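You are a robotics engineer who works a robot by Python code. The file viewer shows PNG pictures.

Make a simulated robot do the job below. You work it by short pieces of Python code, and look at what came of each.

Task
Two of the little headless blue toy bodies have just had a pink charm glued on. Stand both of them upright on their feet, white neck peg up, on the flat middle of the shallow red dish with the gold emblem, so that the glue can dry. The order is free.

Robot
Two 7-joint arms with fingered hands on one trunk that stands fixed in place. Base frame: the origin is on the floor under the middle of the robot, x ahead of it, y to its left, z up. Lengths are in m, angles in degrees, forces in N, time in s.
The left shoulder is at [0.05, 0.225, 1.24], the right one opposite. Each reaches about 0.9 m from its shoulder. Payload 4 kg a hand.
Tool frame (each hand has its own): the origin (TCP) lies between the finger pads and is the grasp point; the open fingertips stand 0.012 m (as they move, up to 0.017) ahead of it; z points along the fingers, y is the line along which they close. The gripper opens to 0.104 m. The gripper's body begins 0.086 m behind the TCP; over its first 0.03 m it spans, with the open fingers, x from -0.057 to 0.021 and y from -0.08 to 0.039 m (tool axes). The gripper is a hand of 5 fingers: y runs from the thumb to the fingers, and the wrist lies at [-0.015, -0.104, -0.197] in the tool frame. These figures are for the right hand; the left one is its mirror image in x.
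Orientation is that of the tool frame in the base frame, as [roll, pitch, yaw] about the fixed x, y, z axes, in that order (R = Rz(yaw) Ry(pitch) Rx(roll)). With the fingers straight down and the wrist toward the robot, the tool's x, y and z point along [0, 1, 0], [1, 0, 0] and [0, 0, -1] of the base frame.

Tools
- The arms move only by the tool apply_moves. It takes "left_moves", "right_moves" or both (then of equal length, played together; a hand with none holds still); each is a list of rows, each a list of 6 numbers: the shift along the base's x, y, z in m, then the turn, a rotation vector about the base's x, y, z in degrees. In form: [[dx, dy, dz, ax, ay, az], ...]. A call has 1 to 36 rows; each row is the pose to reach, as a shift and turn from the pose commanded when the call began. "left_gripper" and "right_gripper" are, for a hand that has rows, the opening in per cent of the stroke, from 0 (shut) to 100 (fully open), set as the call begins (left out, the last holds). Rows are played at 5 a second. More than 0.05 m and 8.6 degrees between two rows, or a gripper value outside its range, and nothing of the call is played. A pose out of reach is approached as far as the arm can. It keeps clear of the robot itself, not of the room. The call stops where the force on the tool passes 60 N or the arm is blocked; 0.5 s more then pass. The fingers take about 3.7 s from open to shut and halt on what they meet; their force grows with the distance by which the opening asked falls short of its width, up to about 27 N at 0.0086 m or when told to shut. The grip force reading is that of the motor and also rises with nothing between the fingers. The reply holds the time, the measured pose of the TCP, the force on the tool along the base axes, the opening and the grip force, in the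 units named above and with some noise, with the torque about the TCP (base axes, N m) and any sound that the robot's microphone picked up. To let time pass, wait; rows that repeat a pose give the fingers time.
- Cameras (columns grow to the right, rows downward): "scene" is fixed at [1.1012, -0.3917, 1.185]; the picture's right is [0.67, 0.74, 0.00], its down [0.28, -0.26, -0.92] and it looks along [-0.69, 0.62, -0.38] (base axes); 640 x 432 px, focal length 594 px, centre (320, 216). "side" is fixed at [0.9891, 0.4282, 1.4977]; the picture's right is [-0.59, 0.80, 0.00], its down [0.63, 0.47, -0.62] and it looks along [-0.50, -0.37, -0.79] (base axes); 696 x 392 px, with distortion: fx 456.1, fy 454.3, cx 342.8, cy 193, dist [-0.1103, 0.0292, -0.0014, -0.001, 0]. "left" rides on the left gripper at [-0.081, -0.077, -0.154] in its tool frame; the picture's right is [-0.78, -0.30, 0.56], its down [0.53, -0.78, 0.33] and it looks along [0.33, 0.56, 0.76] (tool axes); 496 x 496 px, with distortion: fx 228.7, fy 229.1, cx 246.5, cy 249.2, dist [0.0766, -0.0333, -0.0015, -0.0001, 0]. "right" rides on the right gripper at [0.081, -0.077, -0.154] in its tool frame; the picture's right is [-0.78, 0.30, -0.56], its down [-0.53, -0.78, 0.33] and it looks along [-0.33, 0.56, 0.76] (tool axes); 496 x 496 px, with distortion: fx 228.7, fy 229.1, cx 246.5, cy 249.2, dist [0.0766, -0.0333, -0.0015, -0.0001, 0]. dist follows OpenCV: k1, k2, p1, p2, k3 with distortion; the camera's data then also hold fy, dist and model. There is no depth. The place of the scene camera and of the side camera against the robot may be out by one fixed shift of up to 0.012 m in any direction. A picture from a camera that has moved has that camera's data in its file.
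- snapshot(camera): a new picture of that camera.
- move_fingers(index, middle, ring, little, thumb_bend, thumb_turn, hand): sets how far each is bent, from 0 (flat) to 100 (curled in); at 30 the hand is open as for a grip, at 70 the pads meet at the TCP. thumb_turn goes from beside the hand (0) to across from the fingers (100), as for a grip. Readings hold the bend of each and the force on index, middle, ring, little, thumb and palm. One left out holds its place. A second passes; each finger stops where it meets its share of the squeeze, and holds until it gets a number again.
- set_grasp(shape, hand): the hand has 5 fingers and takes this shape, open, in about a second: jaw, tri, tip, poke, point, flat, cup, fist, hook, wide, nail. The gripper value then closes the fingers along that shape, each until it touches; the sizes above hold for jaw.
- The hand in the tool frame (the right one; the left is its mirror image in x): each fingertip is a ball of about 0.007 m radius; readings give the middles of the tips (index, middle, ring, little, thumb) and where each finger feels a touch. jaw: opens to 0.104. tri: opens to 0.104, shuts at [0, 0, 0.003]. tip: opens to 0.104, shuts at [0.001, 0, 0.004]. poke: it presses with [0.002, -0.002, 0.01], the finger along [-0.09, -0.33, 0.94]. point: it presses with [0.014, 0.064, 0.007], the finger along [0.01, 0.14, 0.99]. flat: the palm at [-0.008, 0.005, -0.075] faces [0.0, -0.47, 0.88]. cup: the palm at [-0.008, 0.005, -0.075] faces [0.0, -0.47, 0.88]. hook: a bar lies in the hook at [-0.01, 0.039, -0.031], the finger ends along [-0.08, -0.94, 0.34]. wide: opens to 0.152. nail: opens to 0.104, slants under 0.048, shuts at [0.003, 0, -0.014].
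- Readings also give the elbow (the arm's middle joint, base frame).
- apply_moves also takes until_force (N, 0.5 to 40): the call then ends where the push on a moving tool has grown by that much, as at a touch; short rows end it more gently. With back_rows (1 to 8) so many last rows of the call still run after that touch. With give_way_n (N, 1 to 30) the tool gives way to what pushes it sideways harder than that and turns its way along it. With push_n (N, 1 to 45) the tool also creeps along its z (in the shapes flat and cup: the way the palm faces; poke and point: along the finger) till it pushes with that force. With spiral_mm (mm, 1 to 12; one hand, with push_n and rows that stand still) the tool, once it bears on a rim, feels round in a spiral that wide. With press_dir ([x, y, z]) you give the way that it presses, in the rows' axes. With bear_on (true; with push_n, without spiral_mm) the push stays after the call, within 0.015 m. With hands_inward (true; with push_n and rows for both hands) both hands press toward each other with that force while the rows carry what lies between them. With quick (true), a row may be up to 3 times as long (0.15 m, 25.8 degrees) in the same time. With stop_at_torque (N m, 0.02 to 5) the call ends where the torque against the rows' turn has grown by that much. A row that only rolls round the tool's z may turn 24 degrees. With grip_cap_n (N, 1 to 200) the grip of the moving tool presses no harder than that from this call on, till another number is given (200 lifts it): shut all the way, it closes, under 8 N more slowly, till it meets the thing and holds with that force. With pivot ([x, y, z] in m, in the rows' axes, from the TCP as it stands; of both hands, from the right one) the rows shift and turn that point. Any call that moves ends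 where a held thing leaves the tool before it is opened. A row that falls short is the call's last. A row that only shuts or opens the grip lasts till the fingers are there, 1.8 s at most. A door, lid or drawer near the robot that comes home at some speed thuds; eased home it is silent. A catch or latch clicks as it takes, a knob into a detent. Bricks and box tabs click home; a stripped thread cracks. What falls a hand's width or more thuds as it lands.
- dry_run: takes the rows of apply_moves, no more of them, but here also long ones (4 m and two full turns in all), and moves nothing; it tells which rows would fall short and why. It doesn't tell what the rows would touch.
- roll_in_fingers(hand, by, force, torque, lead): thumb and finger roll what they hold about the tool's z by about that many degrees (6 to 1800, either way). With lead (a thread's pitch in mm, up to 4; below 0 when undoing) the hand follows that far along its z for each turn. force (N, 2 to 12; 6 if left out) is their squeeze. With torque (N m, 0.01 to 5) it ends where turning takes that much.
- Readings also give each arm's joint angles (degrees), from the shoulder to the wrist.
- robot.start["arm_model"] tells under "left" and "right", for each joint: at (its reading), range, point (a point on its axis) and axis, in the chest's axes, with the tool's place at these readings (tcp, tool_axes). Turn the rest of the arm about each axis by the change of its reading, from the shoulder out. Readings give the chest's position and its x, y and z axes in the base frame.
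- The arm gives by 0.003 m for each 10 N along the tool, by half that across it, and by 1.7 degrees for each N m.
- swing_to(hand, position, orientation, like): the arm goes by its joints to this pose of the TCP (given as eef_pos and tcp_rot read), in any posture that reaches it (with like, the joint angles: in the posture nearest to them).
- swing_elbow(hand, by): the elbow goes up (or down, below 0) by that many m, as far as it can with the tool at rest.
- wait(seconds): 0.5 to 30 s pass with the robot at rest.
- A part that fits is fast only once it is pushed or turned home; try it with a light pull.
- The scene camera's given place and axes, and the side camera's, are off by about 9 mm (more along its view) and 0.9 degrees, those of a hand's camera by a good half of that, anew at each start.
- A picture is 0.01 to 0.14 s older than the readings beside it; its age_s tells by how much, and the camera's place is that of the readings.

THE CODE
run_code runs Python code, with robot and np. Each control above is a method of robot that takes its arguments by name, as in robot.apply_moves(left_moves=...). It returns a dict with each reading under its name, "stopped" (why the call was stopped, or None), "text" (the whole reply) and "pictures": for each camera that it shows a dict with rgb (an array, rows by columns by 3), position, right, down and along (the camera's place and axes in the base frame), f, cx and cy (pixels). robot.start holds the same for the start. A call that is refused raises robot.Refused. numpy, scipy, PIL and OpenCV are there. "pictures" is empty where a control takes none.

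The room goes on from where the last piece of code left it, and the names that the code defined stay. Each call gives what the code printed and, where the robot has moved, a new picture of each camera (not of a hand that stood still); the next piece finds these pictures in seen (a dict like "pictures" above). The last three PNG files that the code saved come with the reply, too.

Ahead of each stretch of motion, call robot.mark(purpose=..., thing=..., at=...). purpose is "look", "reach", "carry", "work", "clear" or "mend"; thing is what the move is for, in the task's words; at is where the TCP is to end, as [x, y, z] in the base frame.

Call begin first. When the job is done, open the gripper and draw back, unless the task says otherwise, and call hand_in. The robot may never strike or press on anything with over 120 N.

Request:
begin()

```text
The code runs in /workdir/runs/start0.
clock: 0.0
left_eef_pos: [0.541, 0.3425, 0.9928]
left_tcp_rot: [180.0, 0.0, 101.0]
left_wrist_force: [-0.2, 0.1, -0.9]
left_wrist_torque: [0.01, 0.01, 0.02]
left_grip_width: 0.1036
left_gripper_force: 0.1
left_shape: jaw
left_bend: [30.0, 30.0, 30.0, 30.0, 30.0, 97.0]
left_finger forces: [0.1, 0.0, 0.0, 0.0, 0.0, 0.0]
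left_fingertips: [[-0.006, 0.0578, 0.0034], [0.0109, 0.0585, 0.0041], [0.0282, 0.06, 0.0], [0.0432, 0.0573, -0.0193], [-0.0002, -0.0592, 0.0025]]
left_joint angles: [28.1, 48.1, -16.4, 114.1, 35.9, -90.5, 37.5]
left_elbow: [0.1796, 0.4821, 1.0378]
right_eef_pos: [0.5885, -0.1699, 1.021]
right_tcp_rot: [-179.9, 0.0, 101.1]
right_wrist_force: [-0.1, -0.4, -0.2]
right_wrist_torque: [0.0, -0.04, -0.01]
right_grip_width: 0.1034
right_gripper_force: 0.2
right_shape: jaw
right_bend: [30.0, 30.0, 30.0, 30.0, 30.0, 97.0]
right_finger forces: [0.0, 0.0, 0.0, 0.1, 0.1, 0.1]
right_fingertips: [[0.0062, 0.0583, 0.0026], [-0.0103, 0.0588, 0.0041], [-0.0276, 0.0586, -0.0001], [-0.0433, 0.0562, -0.0192], [-0.0005, -0.0593, 0.0021]]
right_joint angles: [48.7, 33.5, -37.4, 106.5, 39.1, -90.2, 31.4]
right_elbow: [0.2844, -0.4072, 1.0557]
chest position: [-0.0006, -0.0008, 1.2398]
chest axes: [[1.0, 0.0, 0.0], [0.0, 1.0, 0.0], [0.0, 0.0, 1.0]]
at 0 s; pictures: scene, right, left, side
```

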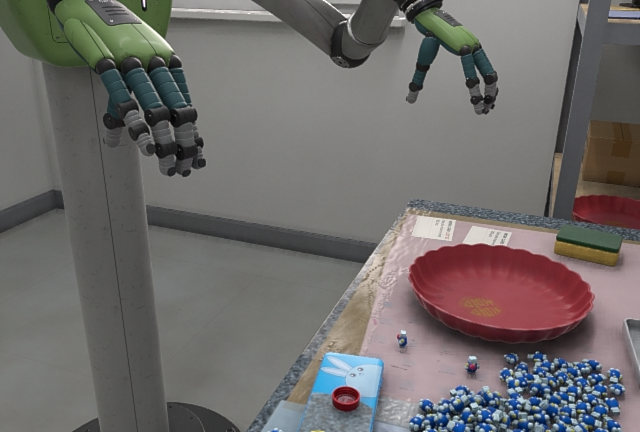

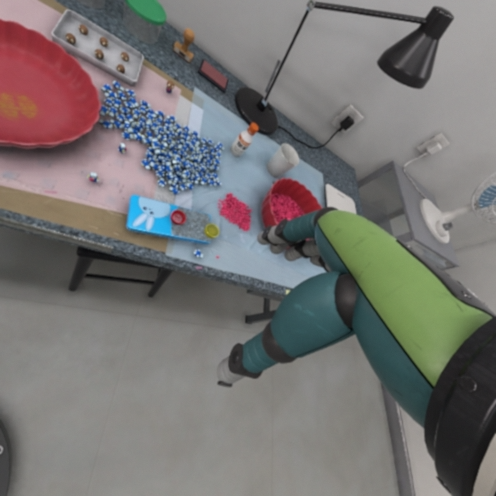

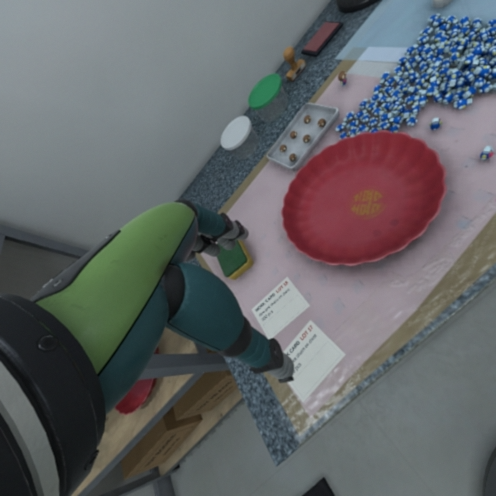

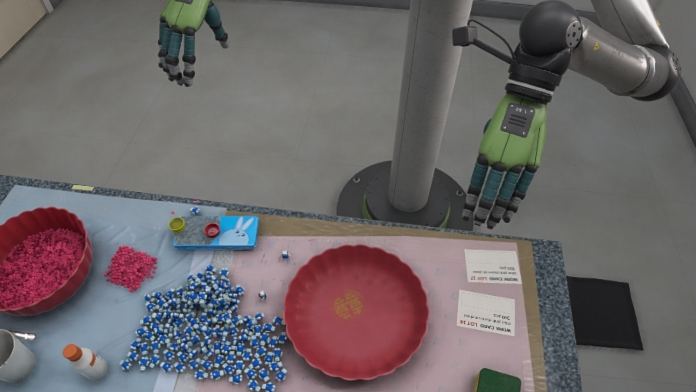

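```python
import numpy as np, cv2
from PIL import Image
S=robot.start
print(S.keys())
P=S['pictures']
for k,v in P.items():
    print(k,{a:(b if a!='rgb' else b.shape) for a,b in v.items()})
print(S['arm_model'])
def crop(p,x0,y0,x1,y1,s,name):
    im=Image.fromarray(p['rgb'][y0:y1,x0:x1]).resize(((x1-x0)*s,(y1-y0)*s),Image.BICUBIC); im.save(name)
crop(P['scene'],370,300,520,400,7,'a.png')
crop(P['side'],160,190,330,320,6,'b.png')
crop(P['right'],70,120,230,280,6,'c.png')
```

```text
dict_keys(['stopped', 'text', 'clock', 'left_eef_pos', 'left_tcp_rot', 'left_wrist_force', 'left_wrist_torque', 'left_grip_width', 'left_gripper_force', 'left_shape', 'left_bend', 'left_finger forces', 'left_fingertips', 'left_joint angles', 'left_elbow', 'right_eef_pos', 'right_tcp_rot', 'right_wrist_force', 'right_wrist_torque', 'right_grip_width', 'right_gripper_force', 'right_shape', 'right_bend', 'right_finger forces', 'right_fingertips', 'right_joint angles', 'right_elbow', 'chest position', 'chest axes', 'pictures', 'arm_model'])
scene {'position': array([ 1.1012, -0.3917,  1.185 ]), 'right': array([0.6683, 0.7439, 0.    ]), 'down': array([ 0.2849, -0.256 , -0.9238]), 'along': array([-0.6871,  0.6174, -0.383 ]), 'f': 593.5, 'cx': 320.0, 'cy': 216.0, 'age_s': 0.036, 'rgb': (432, 640, 3)}
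right {'position': array([ 0.4951, -0.1054,  1.173 ]), 'right': array([ 0.44  , -0.7045,  0.5568]), 'down': array([-0.6593, -0.6744, -0.3324]), 'along': array([ 0.6097, -0.2209, -0.7612]), 'f': 228.7, 'cx': 246.5, 'cy': 249.2, 'fy': 229.1, 'dist': array([ 0.0766, -0.0333, -0.0015, -0.0001,  0.    ]), 'model': 'radial', 'age_s': 0.039, 'rgb': (496, 496, 3)}
left {'position': array([0.4799, 0.2465, 1.1483]), 'right': array([-0.1412, -0.8195, -0.5555]), 'down': array([-0.8651,  0.375 , -0.3332]), 'along': array([ 0.4814,  0.4335, -0.7618]), 'f': 228.7, 'cx': 246.5, 'cy': 249.2, 'fy': 229.1, 'dist': array([ 0.0766, -0.0333, -0.0015, -0.0001,  0.    ]), 'model': 'radial', 'age_s': 0.019, 'rgb': (496, 496, 3)}
side {'position': array([0.9891, 0.4282, 1.4977]), 'right': array([-0.5939,  0.8045,  0.    ]), 'down': array([ 0.634 ,  0.4681, -0.6156]), 'along': array([-0.4952, -0.3656, -0.7881]), 'f': 456.1, 'cx': 342.8, 'cy': 193.0, 'fy': 454.3, 'dist': array([-0.1103,  0.0292, -0.0014, -0.001 ,  0.    ]), 'model': 'radial', 'age_s': 0.03, 'rgb': (392, 696, 3)}
{'left': {'at': [28.15, 48.13, -16.43, 114.1, 35.93, -90.49, 37.53], 'range': [[-66.0, 170.0], [-23.0, 147.0], [-147.0, 147.0], [2.0, 144.0], [-164.0, 164.0], [-115.0, 115.0], [-172.0, 172.0]], 'point': [[0.05, 0.155, 0.0], [0.05, 0.225, 0.0], [0.0831, 0.3032, -0.0618], [0.1791, 0.4819, -0.2006], [0.2701, 0.4436, -0.1581], [0.4348, 0.3367, -0.0495], [0.4673, 0.3431, -0.0935]], 'axis': [[0.0, -1.0, 0.0], [0.8817, 0.0, 0.4718], [-0.3149, -0.7447, 0.5885], [0.0875, -0.6402, -0.7632], [-0.7341, 0.4765, -0.4838], [-0.3242, -0.872, -0.3668], [-0.5904, -0.1165, 0.7987]], 'slides': [False, False, False, False, False, False, False], 'tcp': [0.5402, 0.3422, -0.2468], 'tool_axes': [[-0.1932, 0.9812, 0.0003], [0.9812, 0.1932, -0.0001],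 [-0.0002, 0.0002, -1.0]]}, 'right': {'at': [48.72, 33.51, -37.39, 106.49, 39.08, -90.19, 31.43], 'range': [[-66.0, 170.0], [-23.0, 147.0], [-147.0, 147.0], [2.0, 144.0], [-164.0, 164.0], [-115.0, 115.0], [-172.0, 172.0]], 'point': [[0.05, -0.155, 0.0], [0.05, -0.225, 0.0], [0.1158, -0.283, -0.0578], [0.2848, -0.4081, -0.185], [0.3611, -0.348, -0.1389], [0.4882, -0.2039, -0.023], [0.5207, -0.1976, -0.0669]], 'axis': [[0.0, -1.0, 0.0], [-0.6598, 0.0, -0.7515], [0.6265, -0.5521, -0.5501], [0.0709, -0.6624, 0.7457], [0.5664, 0.6421, 0.5165], [0.5727, -0.7574, 0.3136], [0.5907, 0.116, -0.7985]], 'slides': [False, False, False, False, False, False, False], 'tcp': [0.5878, -0.1691, -0.2202], 'tool_axes': [[-0.1922, 0.9814, 0.0003], [0.9814, 0.1922, 0.0002], [0.0001, 0.0004, -1.0]]}}
at 0 s; pictures: a.png, b.png, c.png
```

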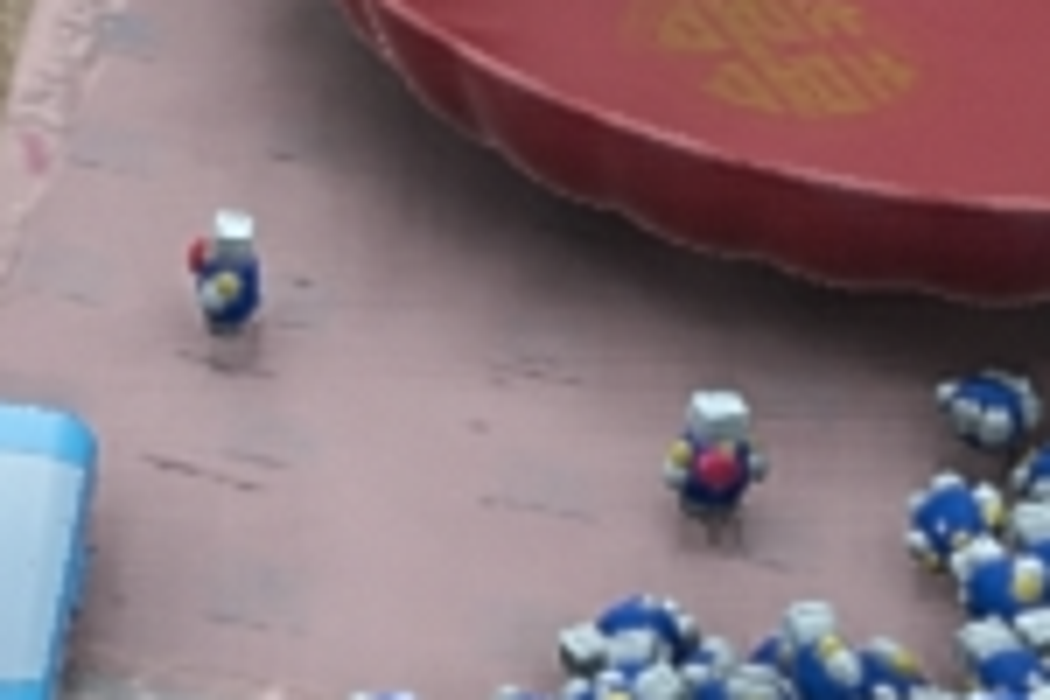

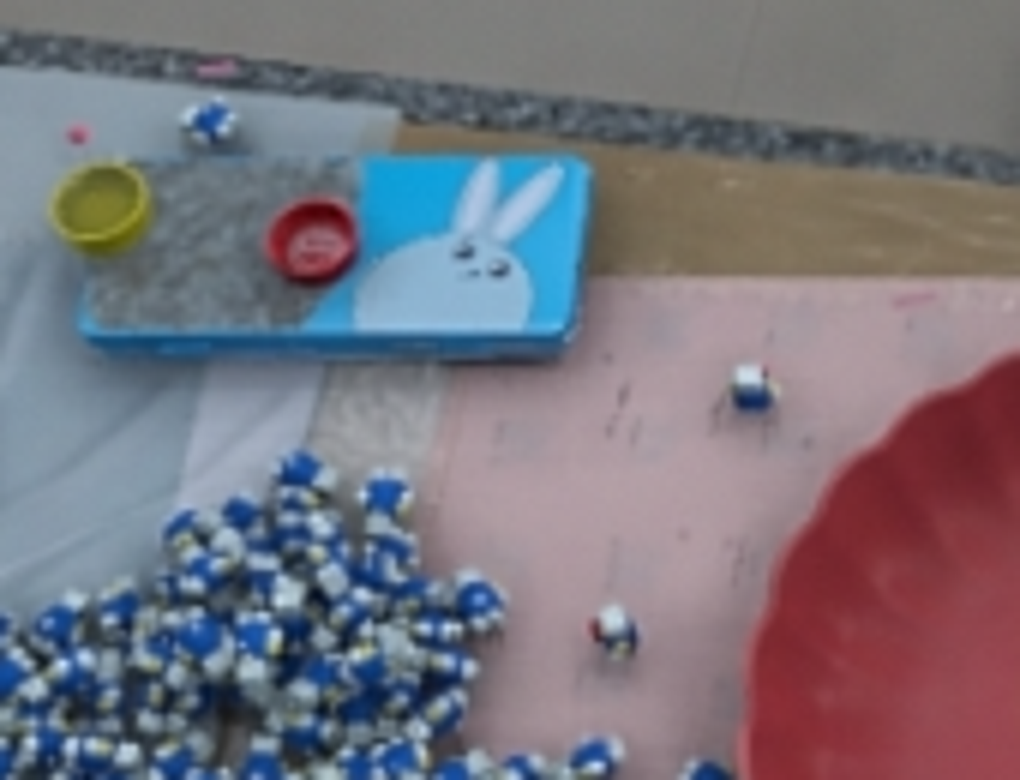

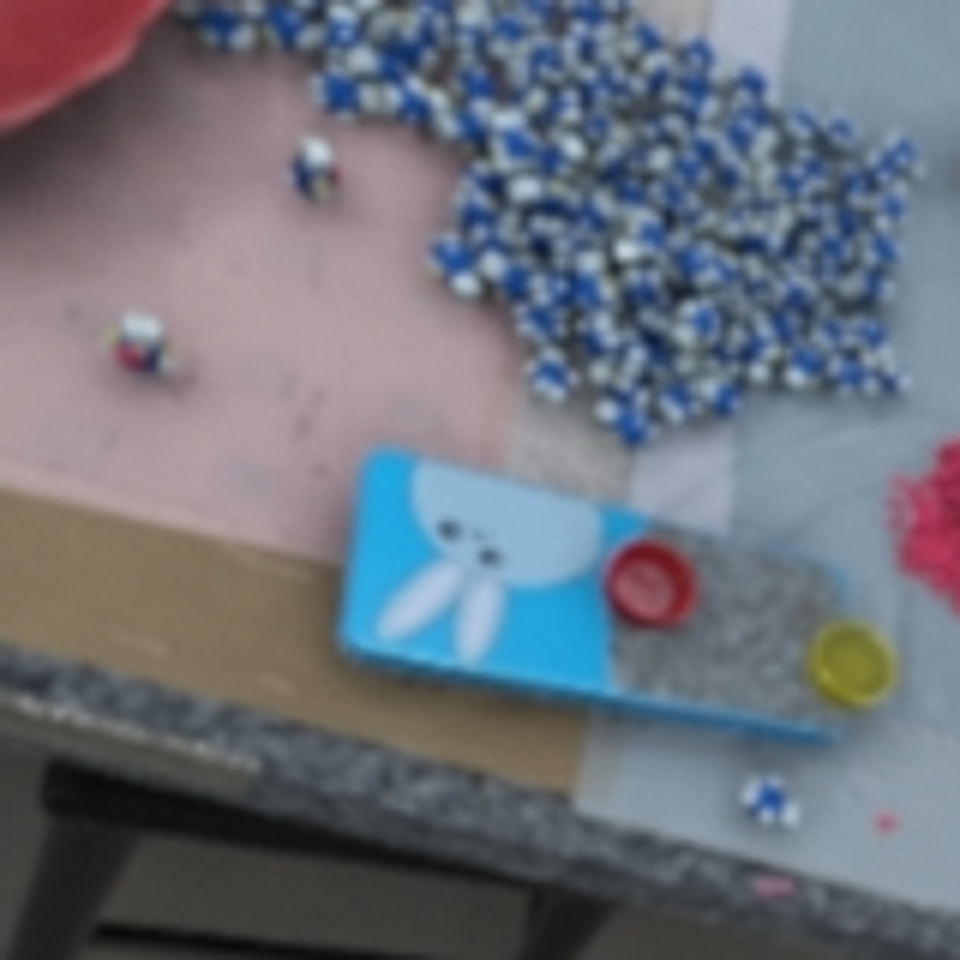

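```python
def proj(p,X):
    X=np.atleast_2d(X)-p['position']
    x=X@p['right'];y=X@p['down'];z=X@p['along']
    x=x/z;y=y/z
    d=p.get('dist',np.zeros(5)); k1,k2,p1,p2,k3=d
    r2=x*x+y*y; g=1+k1*r2+k2*r2**2+k3*r2**3
    xd=x*g+2*p1*x*y+p2*(r2+2*x*x); yd=y*g+p1*(r2+2*y*y)+2*p2*x*y
    return np.stack([p['f']*xd+p['cx'],p.get('fy',p['f'])*yd+p['cy']],1)
def ray(p,uv):
    K=np.array([[p['f'],0,p['cx']],[0,p.get('fy',p['f']),p['cy']],[0,0,1]])
    n=cv2.undistortPointsIter(np.array([[uv]],float),K,np.array(p.get('dist',np.zeros(5)),float),None,None,(3,100,1e-10))[0,0]
    d=p['right']*n[0]+p['down']*n[1]+p['along']
    return d/np.linalg.norm(d)
def tri(obs):
    A=np.zeros((3,3));b=np.zeros(3)
    for p,uv in obs:
        d=ray(p,uv);M=np.eye(3)-np.outer(d,d);A+=M;b+=M@p['position']
    X=np.linalg.solve(A,b)
    return X,[np.round(proj(p,X)[0]-uv,1) for p,uv in obs]
def onz(p,uv,z):
    d=ray(p,uv);return p['position']+d*(z-p['position'][2])/d[2]
def avg(cam,n=6):
    L=[robot.snapshot(camera=cam)['pictures'][cam] for i in range(n)]
    p=dict(L[-1]);p['rgb']=np.clip(np.mean([l['rgb'].astype(float) for l in L],0)+.5,0,255).astype(np.uint8)
    for k in ['position','right','down','along']: p[k]=np.mean([l[k] for l in L],0)
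    return p
A0={c:avg(c) for c in ['scene','side','left','right']}
print(robot.snapshot(camera='scene')['text'])
for c in ['scene','side']:
    Image.fromarray(A0[c]['rgb']).resize((A0[c]['rgb'].shape[1]*2,A0[c]['rgb'].shape[0]*2),Image.LANCZOS).save(c+'.png')
crop(A0['left'],246,0,496,300,4,'c.png')
```

```text
taken
at 0 s; pictures: scene.png, side.png, c.png
```

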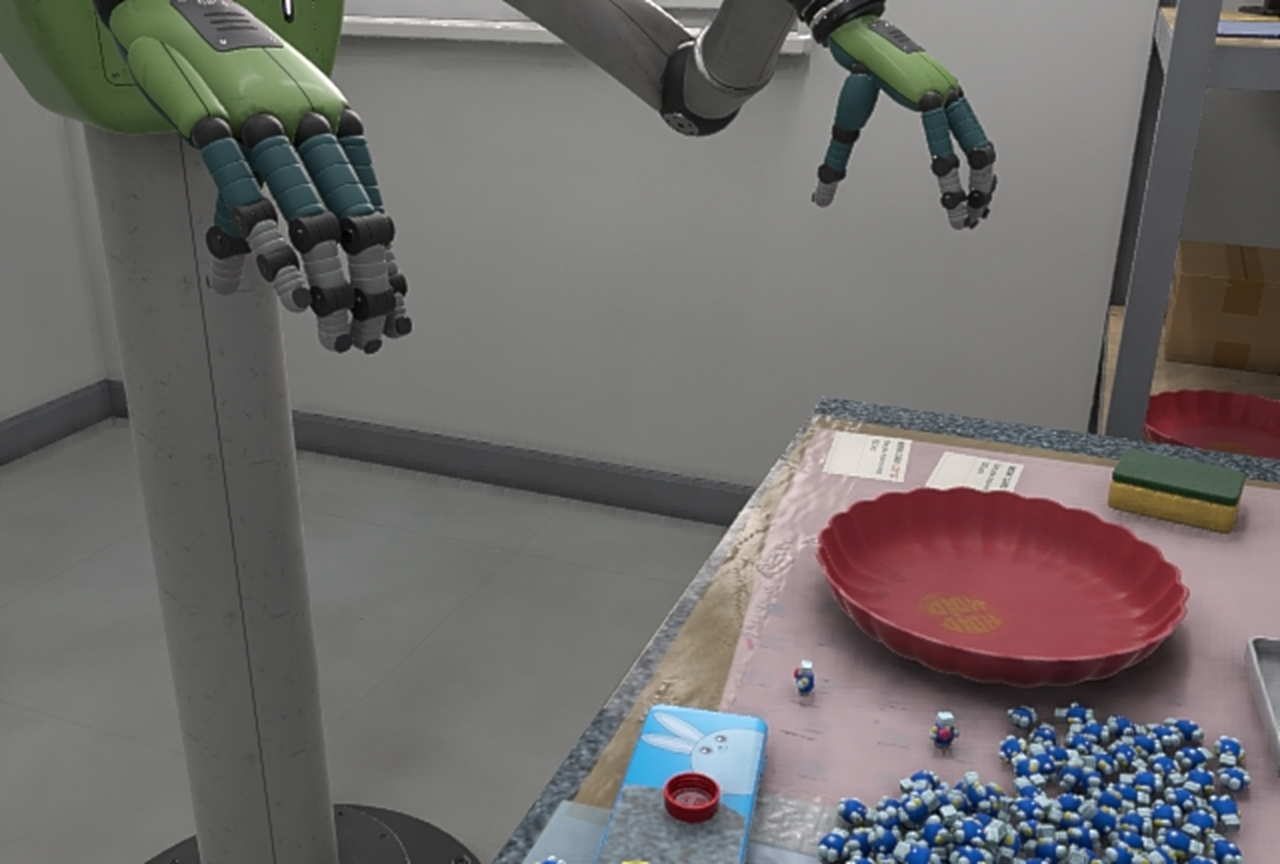

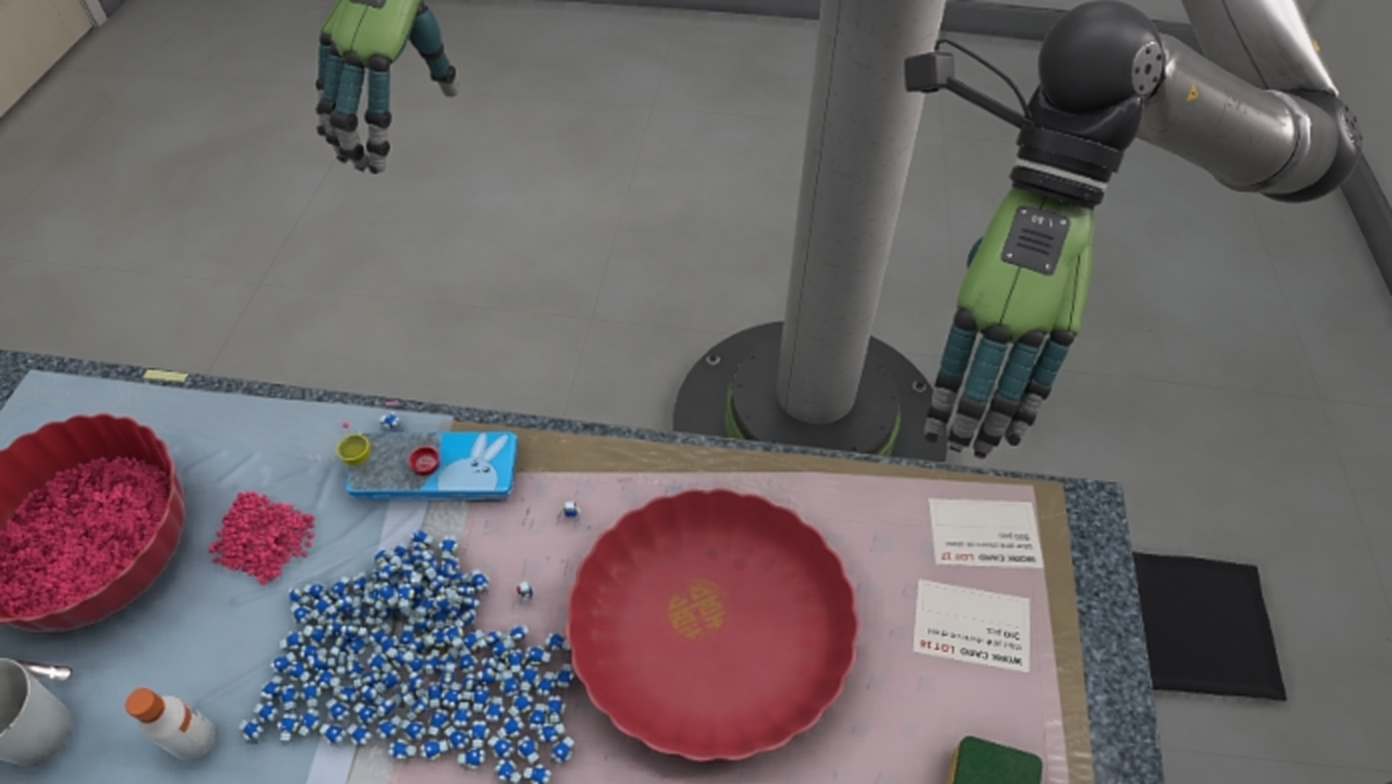

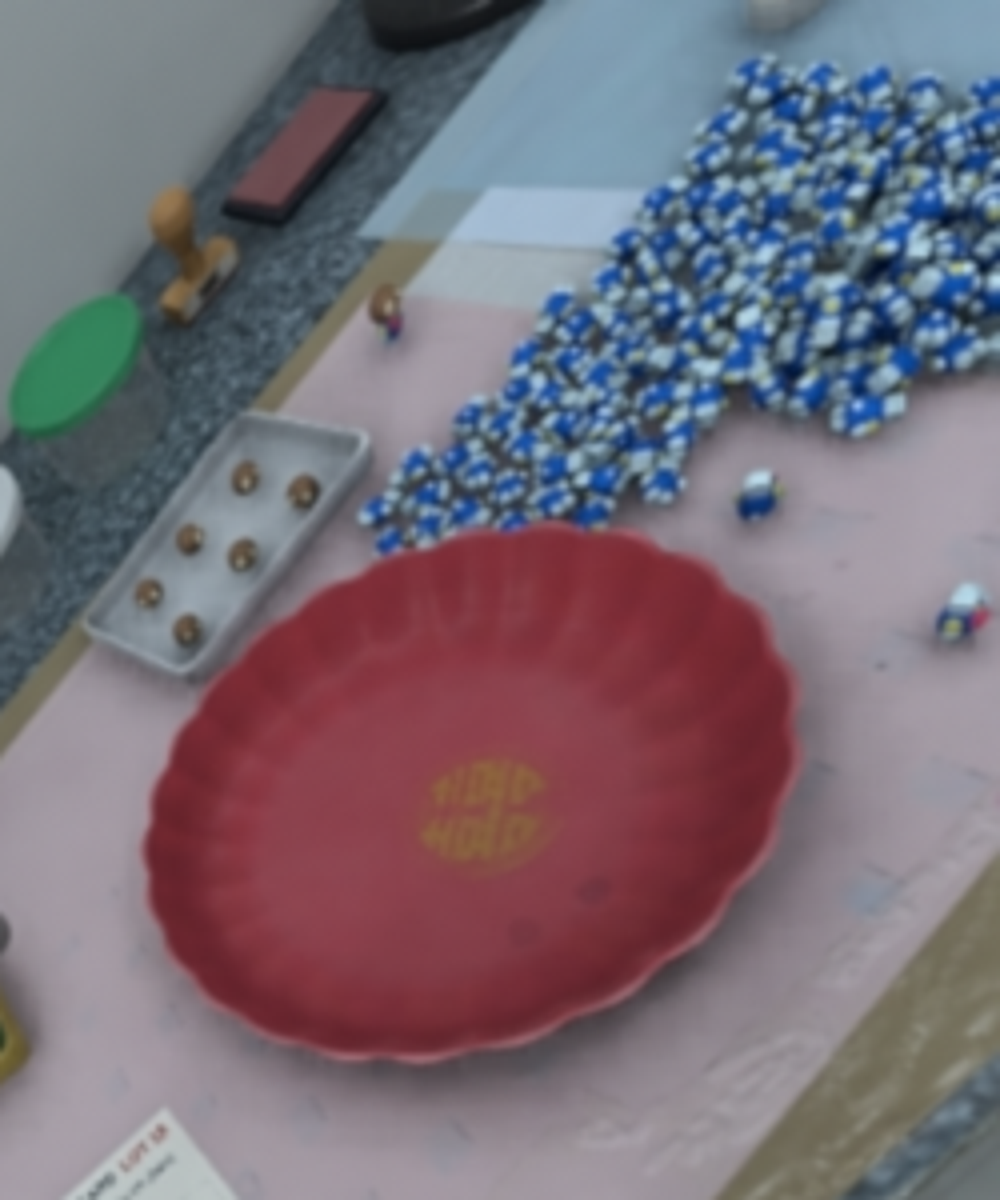

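```python
from PIL import ImageDraw
def tile(p,c,h=12,s=14,pts=None):
    cx,cy=int(round(c[0])),int(round(c[1]))
    im=np.pad(p['rgb'],((64,64),(64,64),(0,0)))
    t=Image.fromarray(im[cy-h+64:cy+h+64,cx-h+64:cx+h+64]).resize((2*h*s,2*h*s),Image.BICUBIC)
    d=ImageDraw.Draw(t)
    st=5 if h<=20 else 10
    for u in range(cx-h,cx+h):
        if u%st==0:
            x=(u-(cx-h)+.5)*s; d.line([x,0,x,8],fill='yellow'); d.text((x+2,8),str(u),fill='yellow')
    for v in range(cy-h,cy+h):
        if v%st==0:
            y=(v-(cy-h)+.5)*s; d.line([0,y,8,y],fill='yellow'); d.text((10,y-5),str(v),fill='yellow')
    for u in range(cx-h,cx+h):
        for v in range(cy-h,cy+h):
            if u%st==0 and v%st==0:
                x=(u-(cx-h)+.5)*s;y=(v-(cy-h)+.5)*s;d.ellipse([x-1,y-1,x+1,y+1],fill='yellow')
    if pts is not None:
        for u,v in pts:
            x=(u-(cx-h)+.5)*s;y=(v-(cy-h)+.5)*s;d.line([x-4,y,x+4,y],fill='lime');d.line([x,y-4,x,y+4],fill='lime')
    return t
def sheet(ts,name,cols=4):
    w,h=ts[0].size;rows=(len(ts)+cols-1)//cols
    o=Image.new('RGB',(w*cols,h*rows))
    for i,t in enumerate(ts):o.paste(t,((i%cols)*w,(i//cols)*h))
    o.save(name)
sheet([tile(A0['scene'],(402,339)),tile(A0['side'],(285,254)),tile(A0['right'],(93,177)),tile(A0['left'],(486,153)),
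tile(A0['scene'],(472,365)),tile(A0['side'],(262,295)),tile(A0['right'],(122,148)),tile(A0['left'],(435,123))],'a.png')
```

```text
at 0 s; pictures: a.png
```

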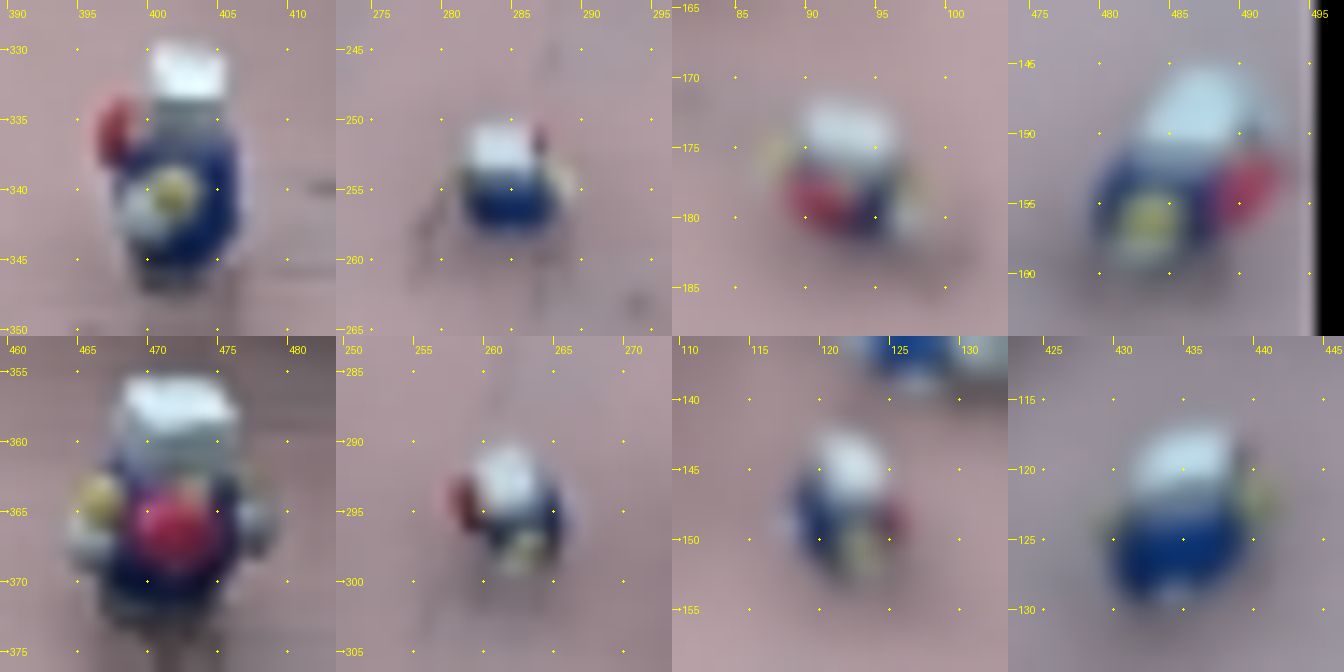

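```python
F={
'A':{'scene':(403,331.6),'side':(284.2,251.8),'right':(93,173.7),'left':(487.3,147.8)},
'B':{'scene':(472.2,357.1),'side':(261.4,292.6),'right':(122.4,144.5),'left':(435.2,119.2)},
'emb':{'scene':(480,307),'side':(347.5,304.5),'left':(367.5,203),'right':(17,106)},
'redcap':{'scene':(345.5,395),'side':(211.7,229.5),'right':(178,217)},
}
for k,v in F.items():
    print(k,tri([(A0[c],uv) for c,uv in v.items()]))
    cs=list(v)
    for i in range(len(cs)):
        for j in range(i):
            print('   ',cs[i],cs[j],tri([(A0[c],v[c]) for c in (cs[i],cs[j])]))
from scipy.spatial.transform import Rotation as Rot
def Rm(r): return Rot.from_euler('xyz',r,degrees=True).as_matrix()
def tips(r,h): return np.array(r[h+'_eef_pos'])+np.array(r[h+'_fingertips'])@Rm(r[h+'_tcp_rot']).T
ts=[]
for c in ['scene','side']:
    for h in ['right','left']:
        uv=proj(A0[c],tips(S,h)); print(c,h,uv.round(1))
        ts.append(tile(A0[c],(uv.max(0)+uv.min(0))/2,h=60,s=5,pts=uv))
sheet(ts,'a.png',2)
ts=[]
for h in ['right','left']:
    uv=proj(A0[h],tips(S,h)); print(h,uv.round(1))
    ts.append(tile(A0[h],uv[0],h=40,s=7,pts=uv));ts.append(tile(A0[h],uv[4],h=40,s=7,pts=uv))
sheet(ts,'b.png',2)
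```

```text
A (array([0.70771723, 0.08094487, 0.77428511]), [array([-9.9,  5.1]), array([-2.4, -2.3]), array([-3.1, -5.2]), array([-10.4,   1.2])])
    side scene (array([0.71266165, 0.09135242, 0.78038674]), [array([-0.2,  0.7]), array([-0.9, -0.7])])
    right scene (array([0.71088657, 0.08206848, 0.77523468]), [array([-2.1, -6.9]), array([-7.3,  5.2])])
    right side (array([0.70724105, 0.07951993, 0.76290778]), [array([-2.9, -0.4]), array([-2.2,  0.2])])
    left scene (array([0.70782287, 0.0819087 , 0.7805227 ]), [array([-10.5,  -1.5]), array([-9. ,  0.5])])
    left side (array([0.70513016, 0.07677491, 0.76743735]), [array([-6.3,  4.1]), array([-2.8, -2.6])])
    left right (array([0.70385854, 0.07183353, 0.77373539]), [array([-0.2, -0.4]), array([-0.2,  0.3])])
B (array([0.7941437 , 0.10141427, 0.77273342]), [array([-9.7,  6.2]), array([-3.1, -2.6]), array([-2.6, -4.5]), array([-8.4,  1.4])])
    side scene (array([0.79760435, 0.11234908, 0.7787385 ]), [array([-0.3,  0.8]), array([-1. , -0.7])])
    right scene (array([0.79735254, 0.10187396, 0.77489686]), [array([-1.3, -6.1]), array([-7. ,  5.8])])
    right side (array([0.79480072, 0.10086766, 0.76226475]), [array([-2.8, -0.6]), array([-2.7,  0.1])])
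    left scene (array([0.794044  , 0.10096429, 0.77868383]), [array([-7.9, -1.6]), array([-9.6,  2. ])])
    left side (array([0.79208031, 0.09779052, 0.76544732]), [array([-5.2,  4.2]), array([-3.2, -2.8])])
    left right (array([0.78993726, 0.09246472, 0.77246108]), [array([-0.2, -0.5]), array([-0.2,  0.3])])
emb (array([0.71863771, 0.23042329, 0.75320929]), [array([-8.7,  4.4]), array([-3.9, -1. ]), array([-7.6, -0.1]), array([-3.5, -4.3])])
    side scene (array([0.72208421, 0.23998948, 0.76008454]), [array([-0.6,  1.8]), array([-2. , -1.4])])
    left scene (array([0.71992364, 0.22802883, 0.75808343]), [array([-7. , -2.7]), array([-8.6,  2.4])])
    left side (array([0.71446748, 0.22734395, 0.74556732]), [array([-4.1,  3. ]), array([-3.9, -2. ])])
    right scene (array([0.72306894, 0.23287343, 0.75387085]), [array([-2.1, -6.6]), array([-4.8,  4.7])])
    right side (array([0.71754982, 0.2320164 , 0.74574409]), [array([-4.2, -1.2]), array([-2.8,  0.7])])
    right left (array([0.71398945, 0.22049174, 0.75450376]), [array([-1.,  1.]), array([-0.6, -1.1])])
redcap (array([ 0.75479965, -0.05638372,  0.78106016]), [array([-7.7,  7.7]), array([-1. , -2.1]), array([-3.2, -6.2])])
    side scene (array([ 0.75815035, -0.04783545,  0.78725364]), [array([ 0.1, -0.4]), array([0.7, 0.6])])
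    right scene (array([ 0.7540084 , -0.05919102,  0.78532021]), [array([-1.6, -6. ]), array([-10.3,   5.1])])
    right side (array([ 0.75468512, -0.0644966 ,  0.7675534 ]), [array([-2.2, -0.1]), array([-2.2, -0.3])])
scene right [[176.1 173.8]
 [161.8 180.4]
 [144.7 181. ]
 [124.3 163.3]
 [ 91.5 152.1]]
scene left [[465.1 113.3]
 [470.3 111.8]
 [476.2 107.2]
 [479.8  92.7]
 [398.1 102.2]]
side right [[188.1  78.4]
 [180.6  76.8]
 [172.1  72.3]
 [162.7  60.2]
 [224.5  41. ]]
side left [[463.9 213. ]
 [475.4 218. ]
 [488.1 221.5]
 [503.2 215.7]
 [488.8 157.6]]
right [[259.9 233.2]
 [271.8 242.8]
 [287.3 250.9]
 [312.7 255.1]
 [222.  368. ]]
left [[234.7 236.8]
 [222.1 245.8]
 [206.5 252.5]
 [181.8 256.5]
 [273.  369.3]]
at 0 s; pictures: a.png, b.png
```

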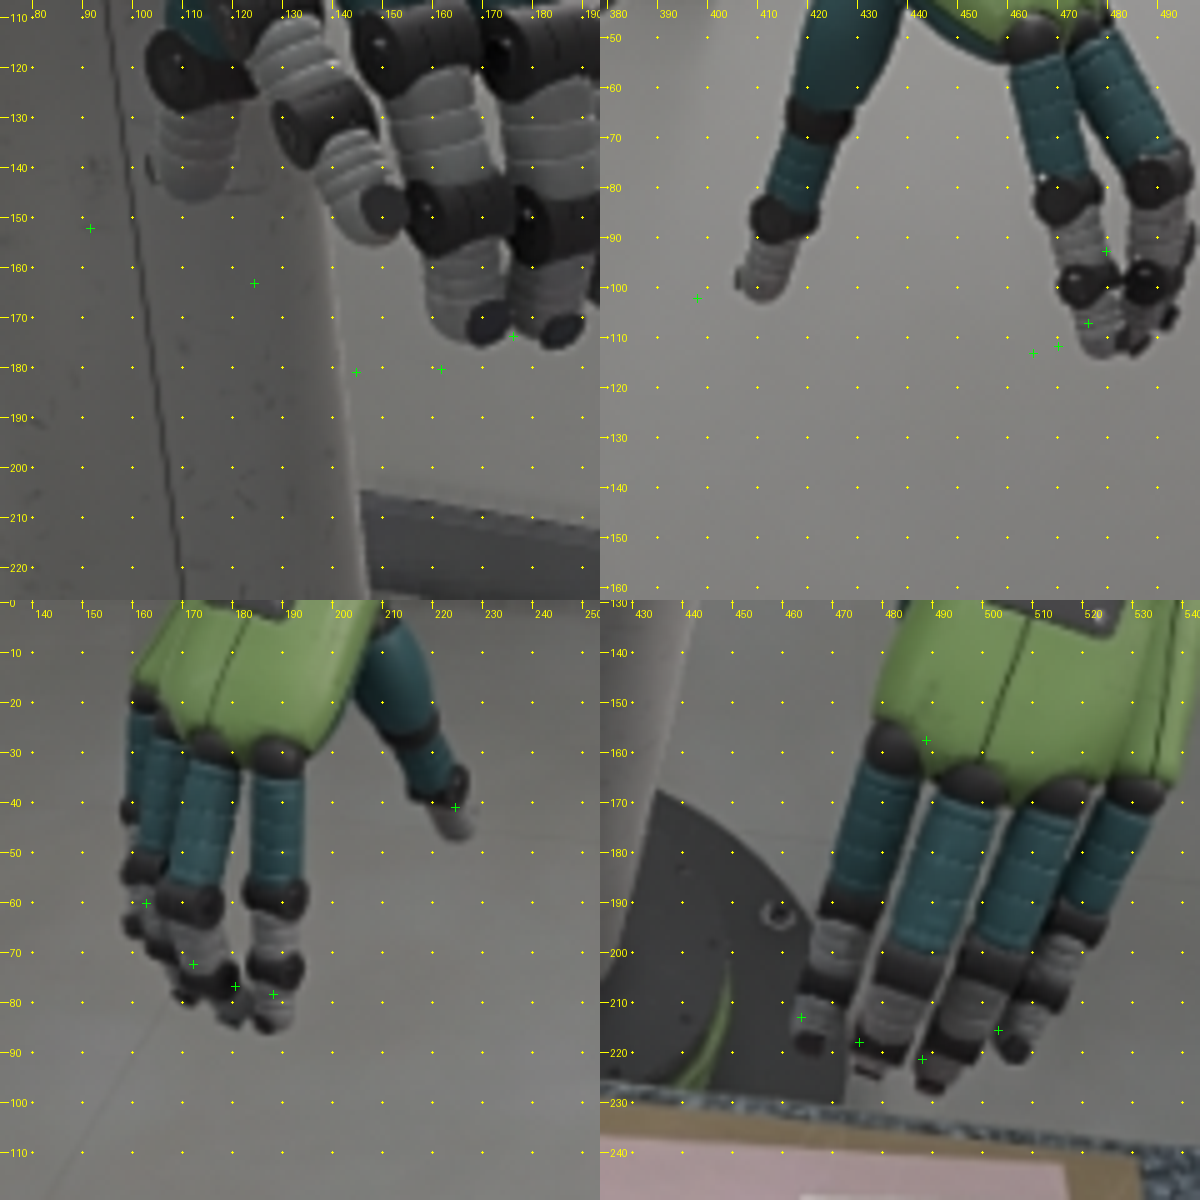

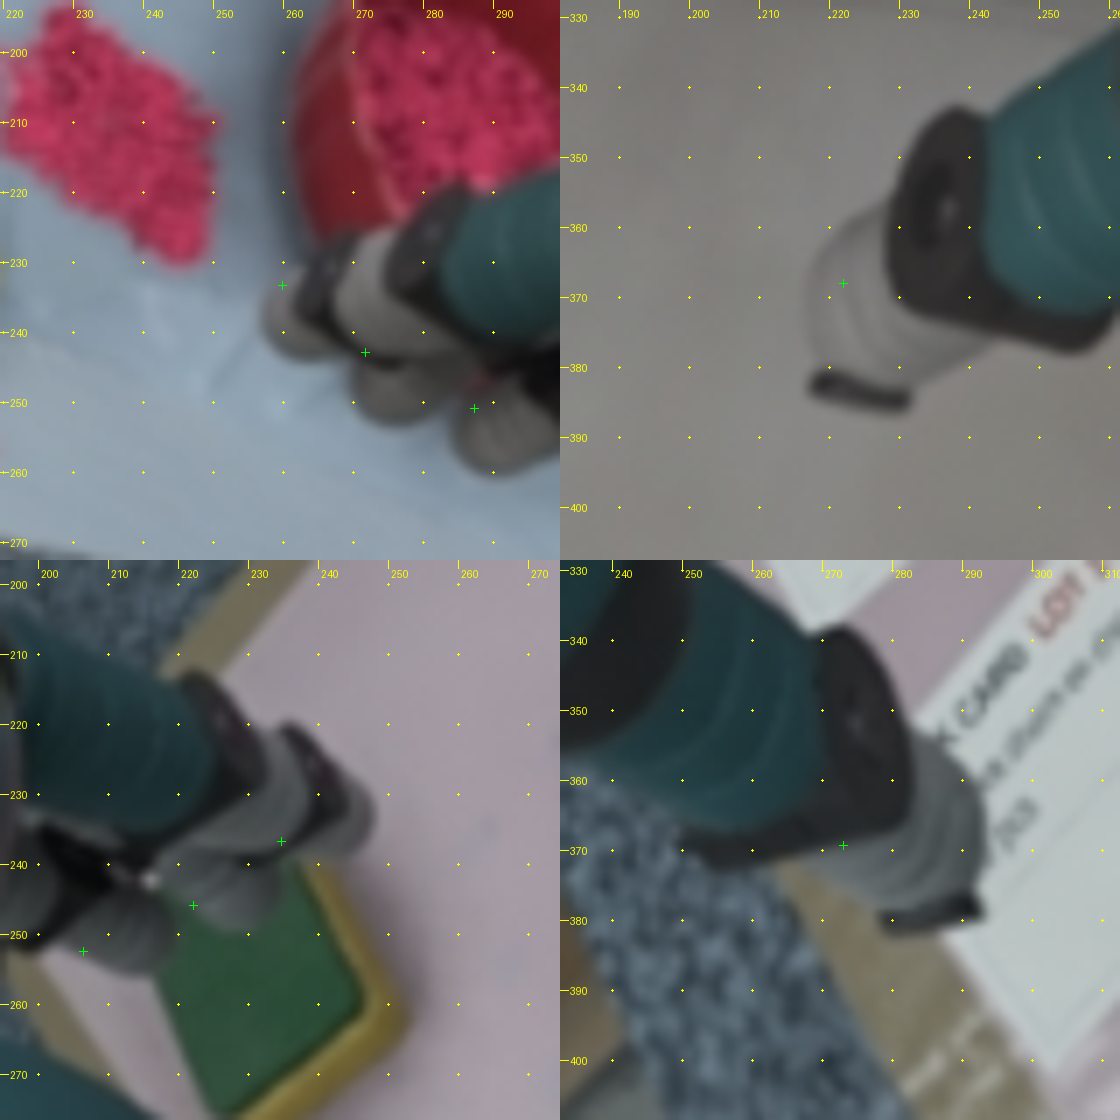

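```python
def big(p,x0,y0,x1,y1,s,name,pts=None,st=10):
    t=Image.fromarray(p['rgb'][y0:y1,x0:x1]).resize(((x1-x0)*s,(y1-y0)*s),Image.BICUBIC)
    d=ImageDraw.Draw(t)
    for u in range(x0,x1):
        if u%st==0: d.text(((u-x0+.5)*s-8,2),str(u),fill='yellow')
    for v in range(y0,y1):
        if v%st==0: d.text((2,(v-y0+.5)*s-5),str(v),fill='yellow')
    for u in range(x0,x1):
        for v in range(y0,y1):
            if u%st==0 and v%st==0:
                x=(u-x0+.5)*s;y=(v-y0+.5)*s;d.ellipse([x-1,y-1,x+1,y+1],fill='yellow')
    if pts is not None:
        for u,v in pts:
            x=(u-x0+.5)*s;y=(v-y0+.5)*s;d.line([x-3,y,x+3,y],fill='lime');d.line([x,y-3,x,y+3],fill='lime')
    if name: t.save(name)
    return t
big(A0['scene'],395,190,640,350,6,'a.png')
big(A0['side'],400,220,580,392,7,'b.png')
big(A0['left'],200,230,370,470,5,'c.png')
```

```text
at 0 s; pictures: a.png, b.png, c.png
```

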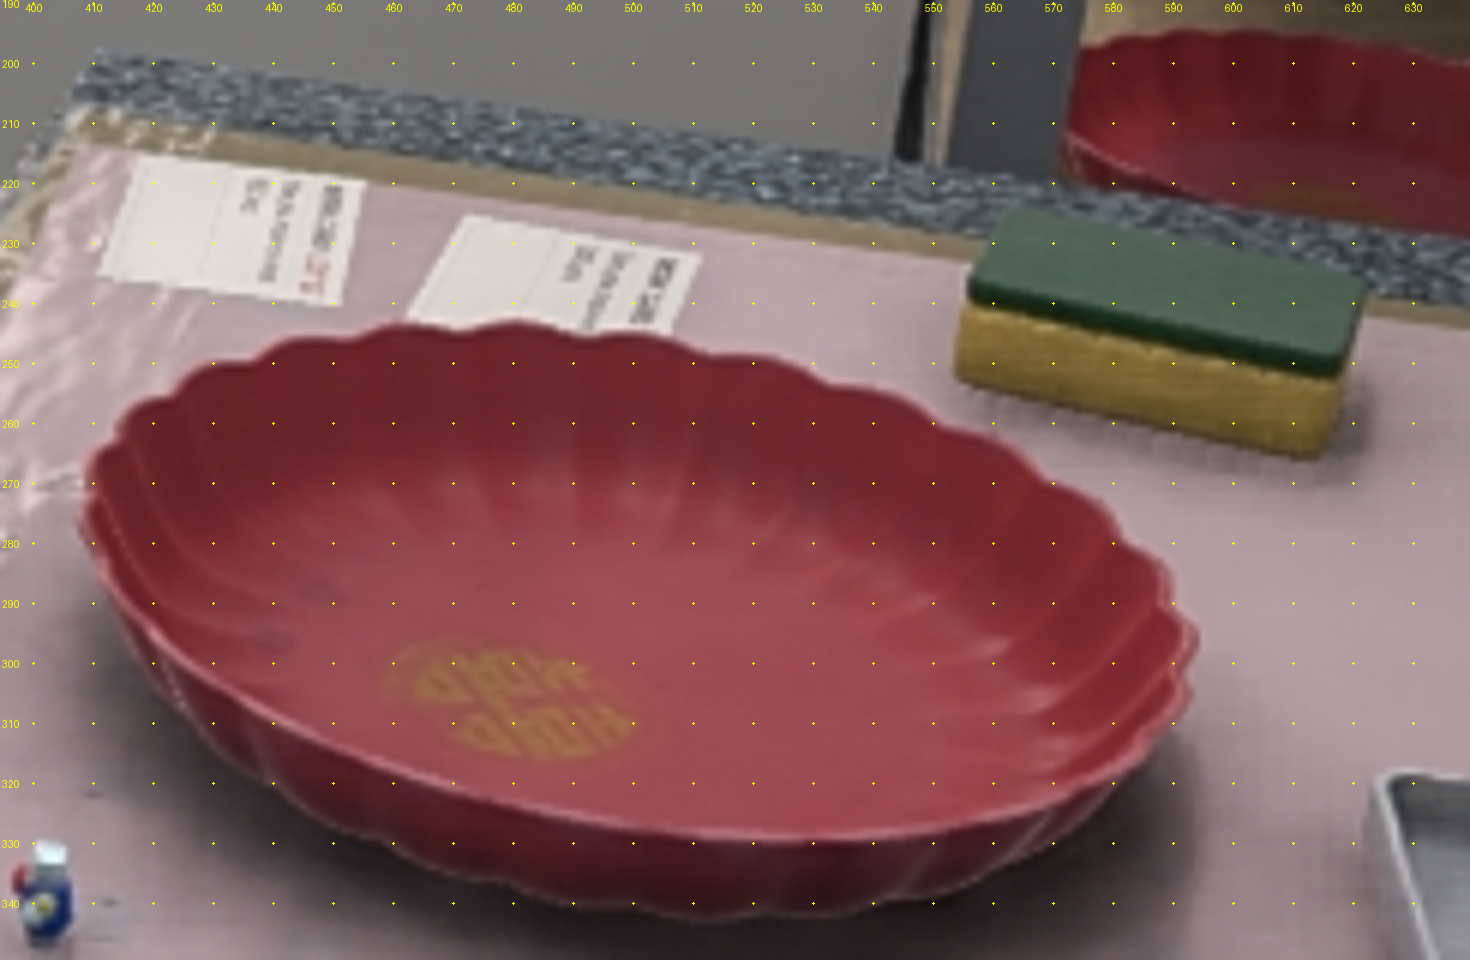

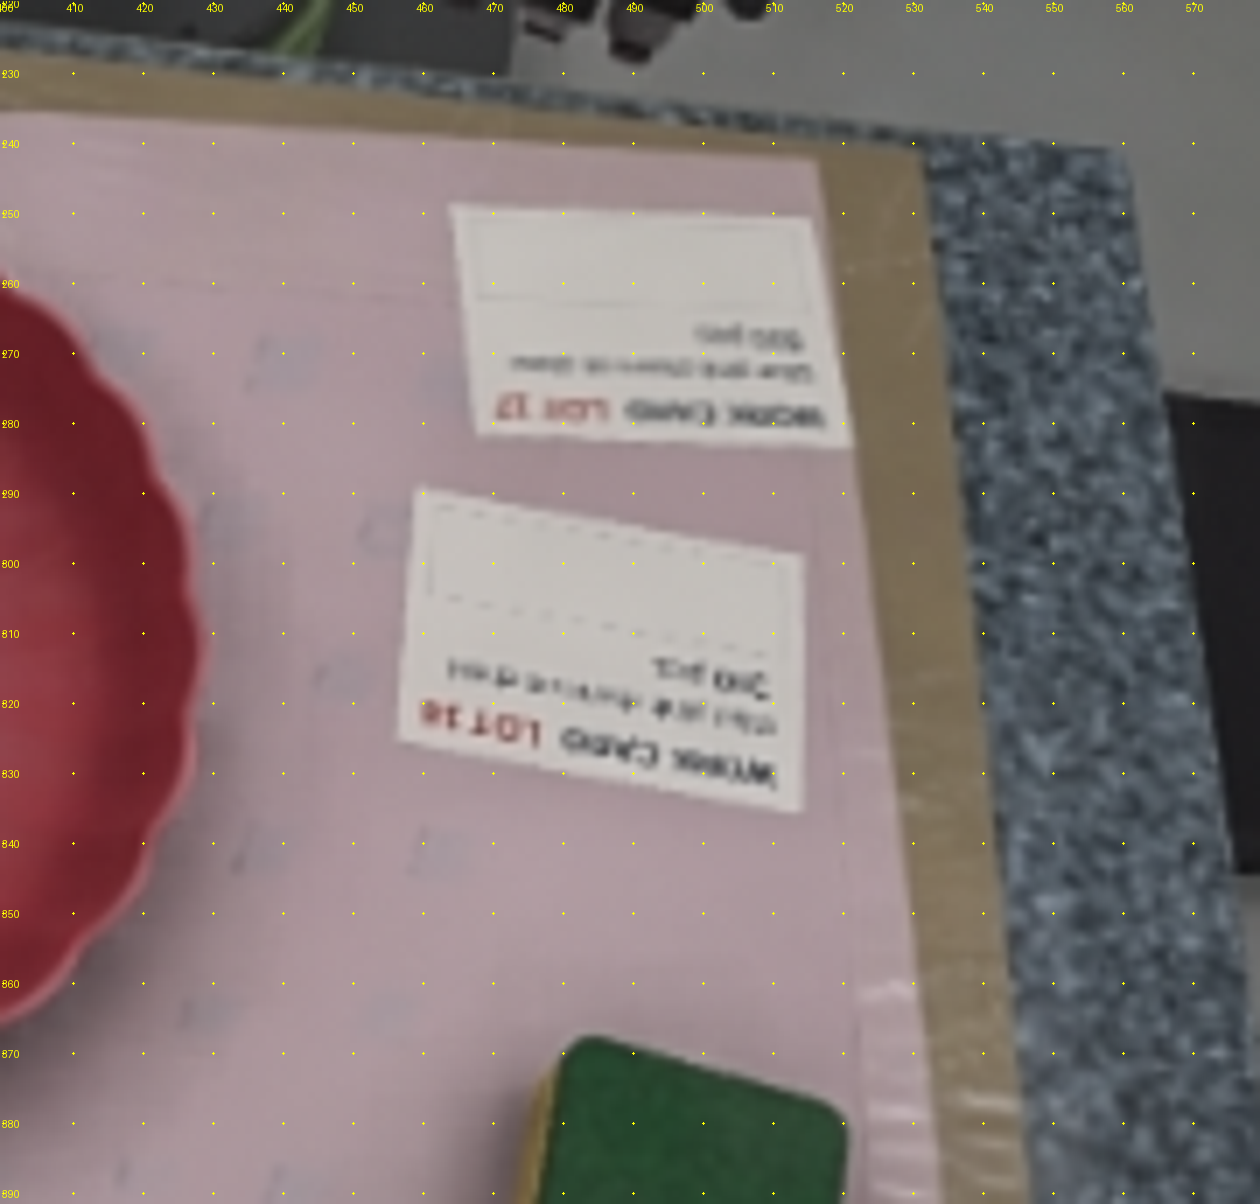

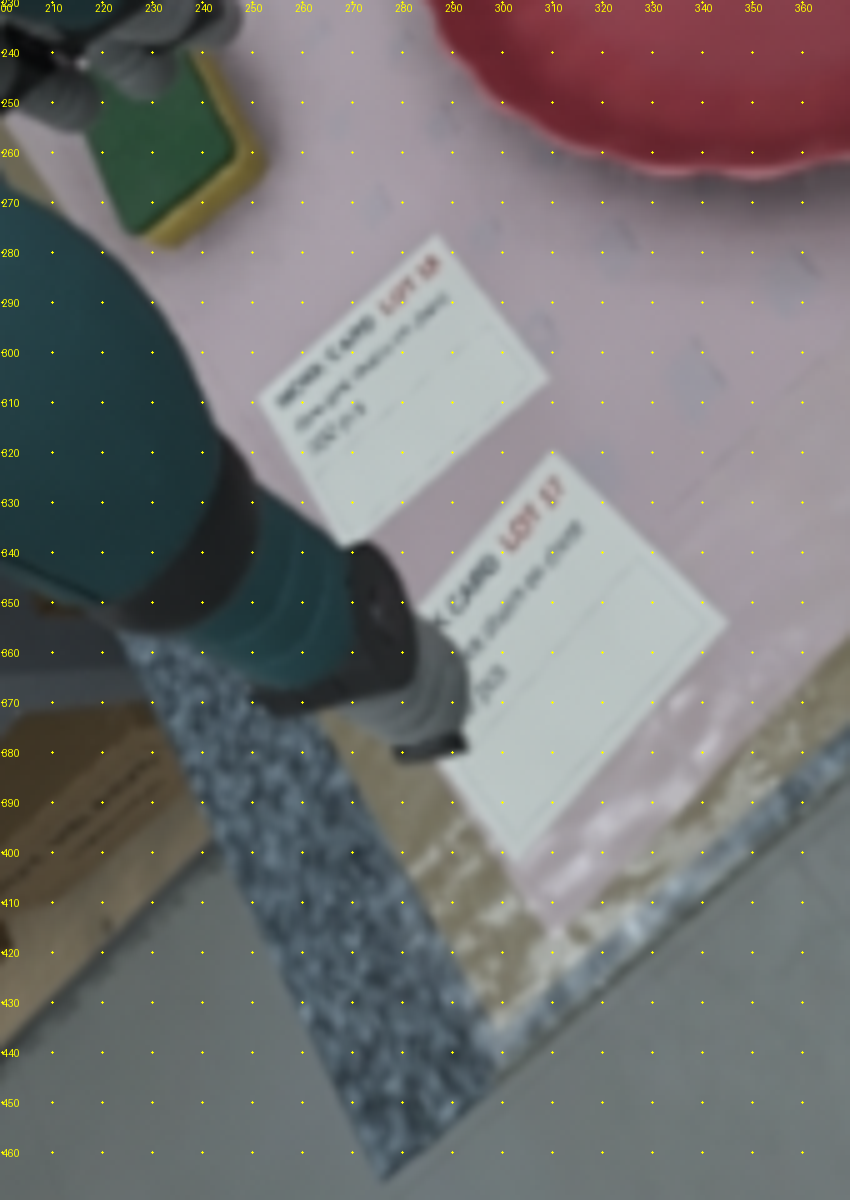

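```python
big(A0['scene'],255,320,455,432,7,'a.png')
big(A0['side'],155,190,325,290,8,'b.png')
big(A0['right'],0,0,260,280,5,'c.png')
```

```text
at 0 s; pictures: a.png, b.png, c.png
```

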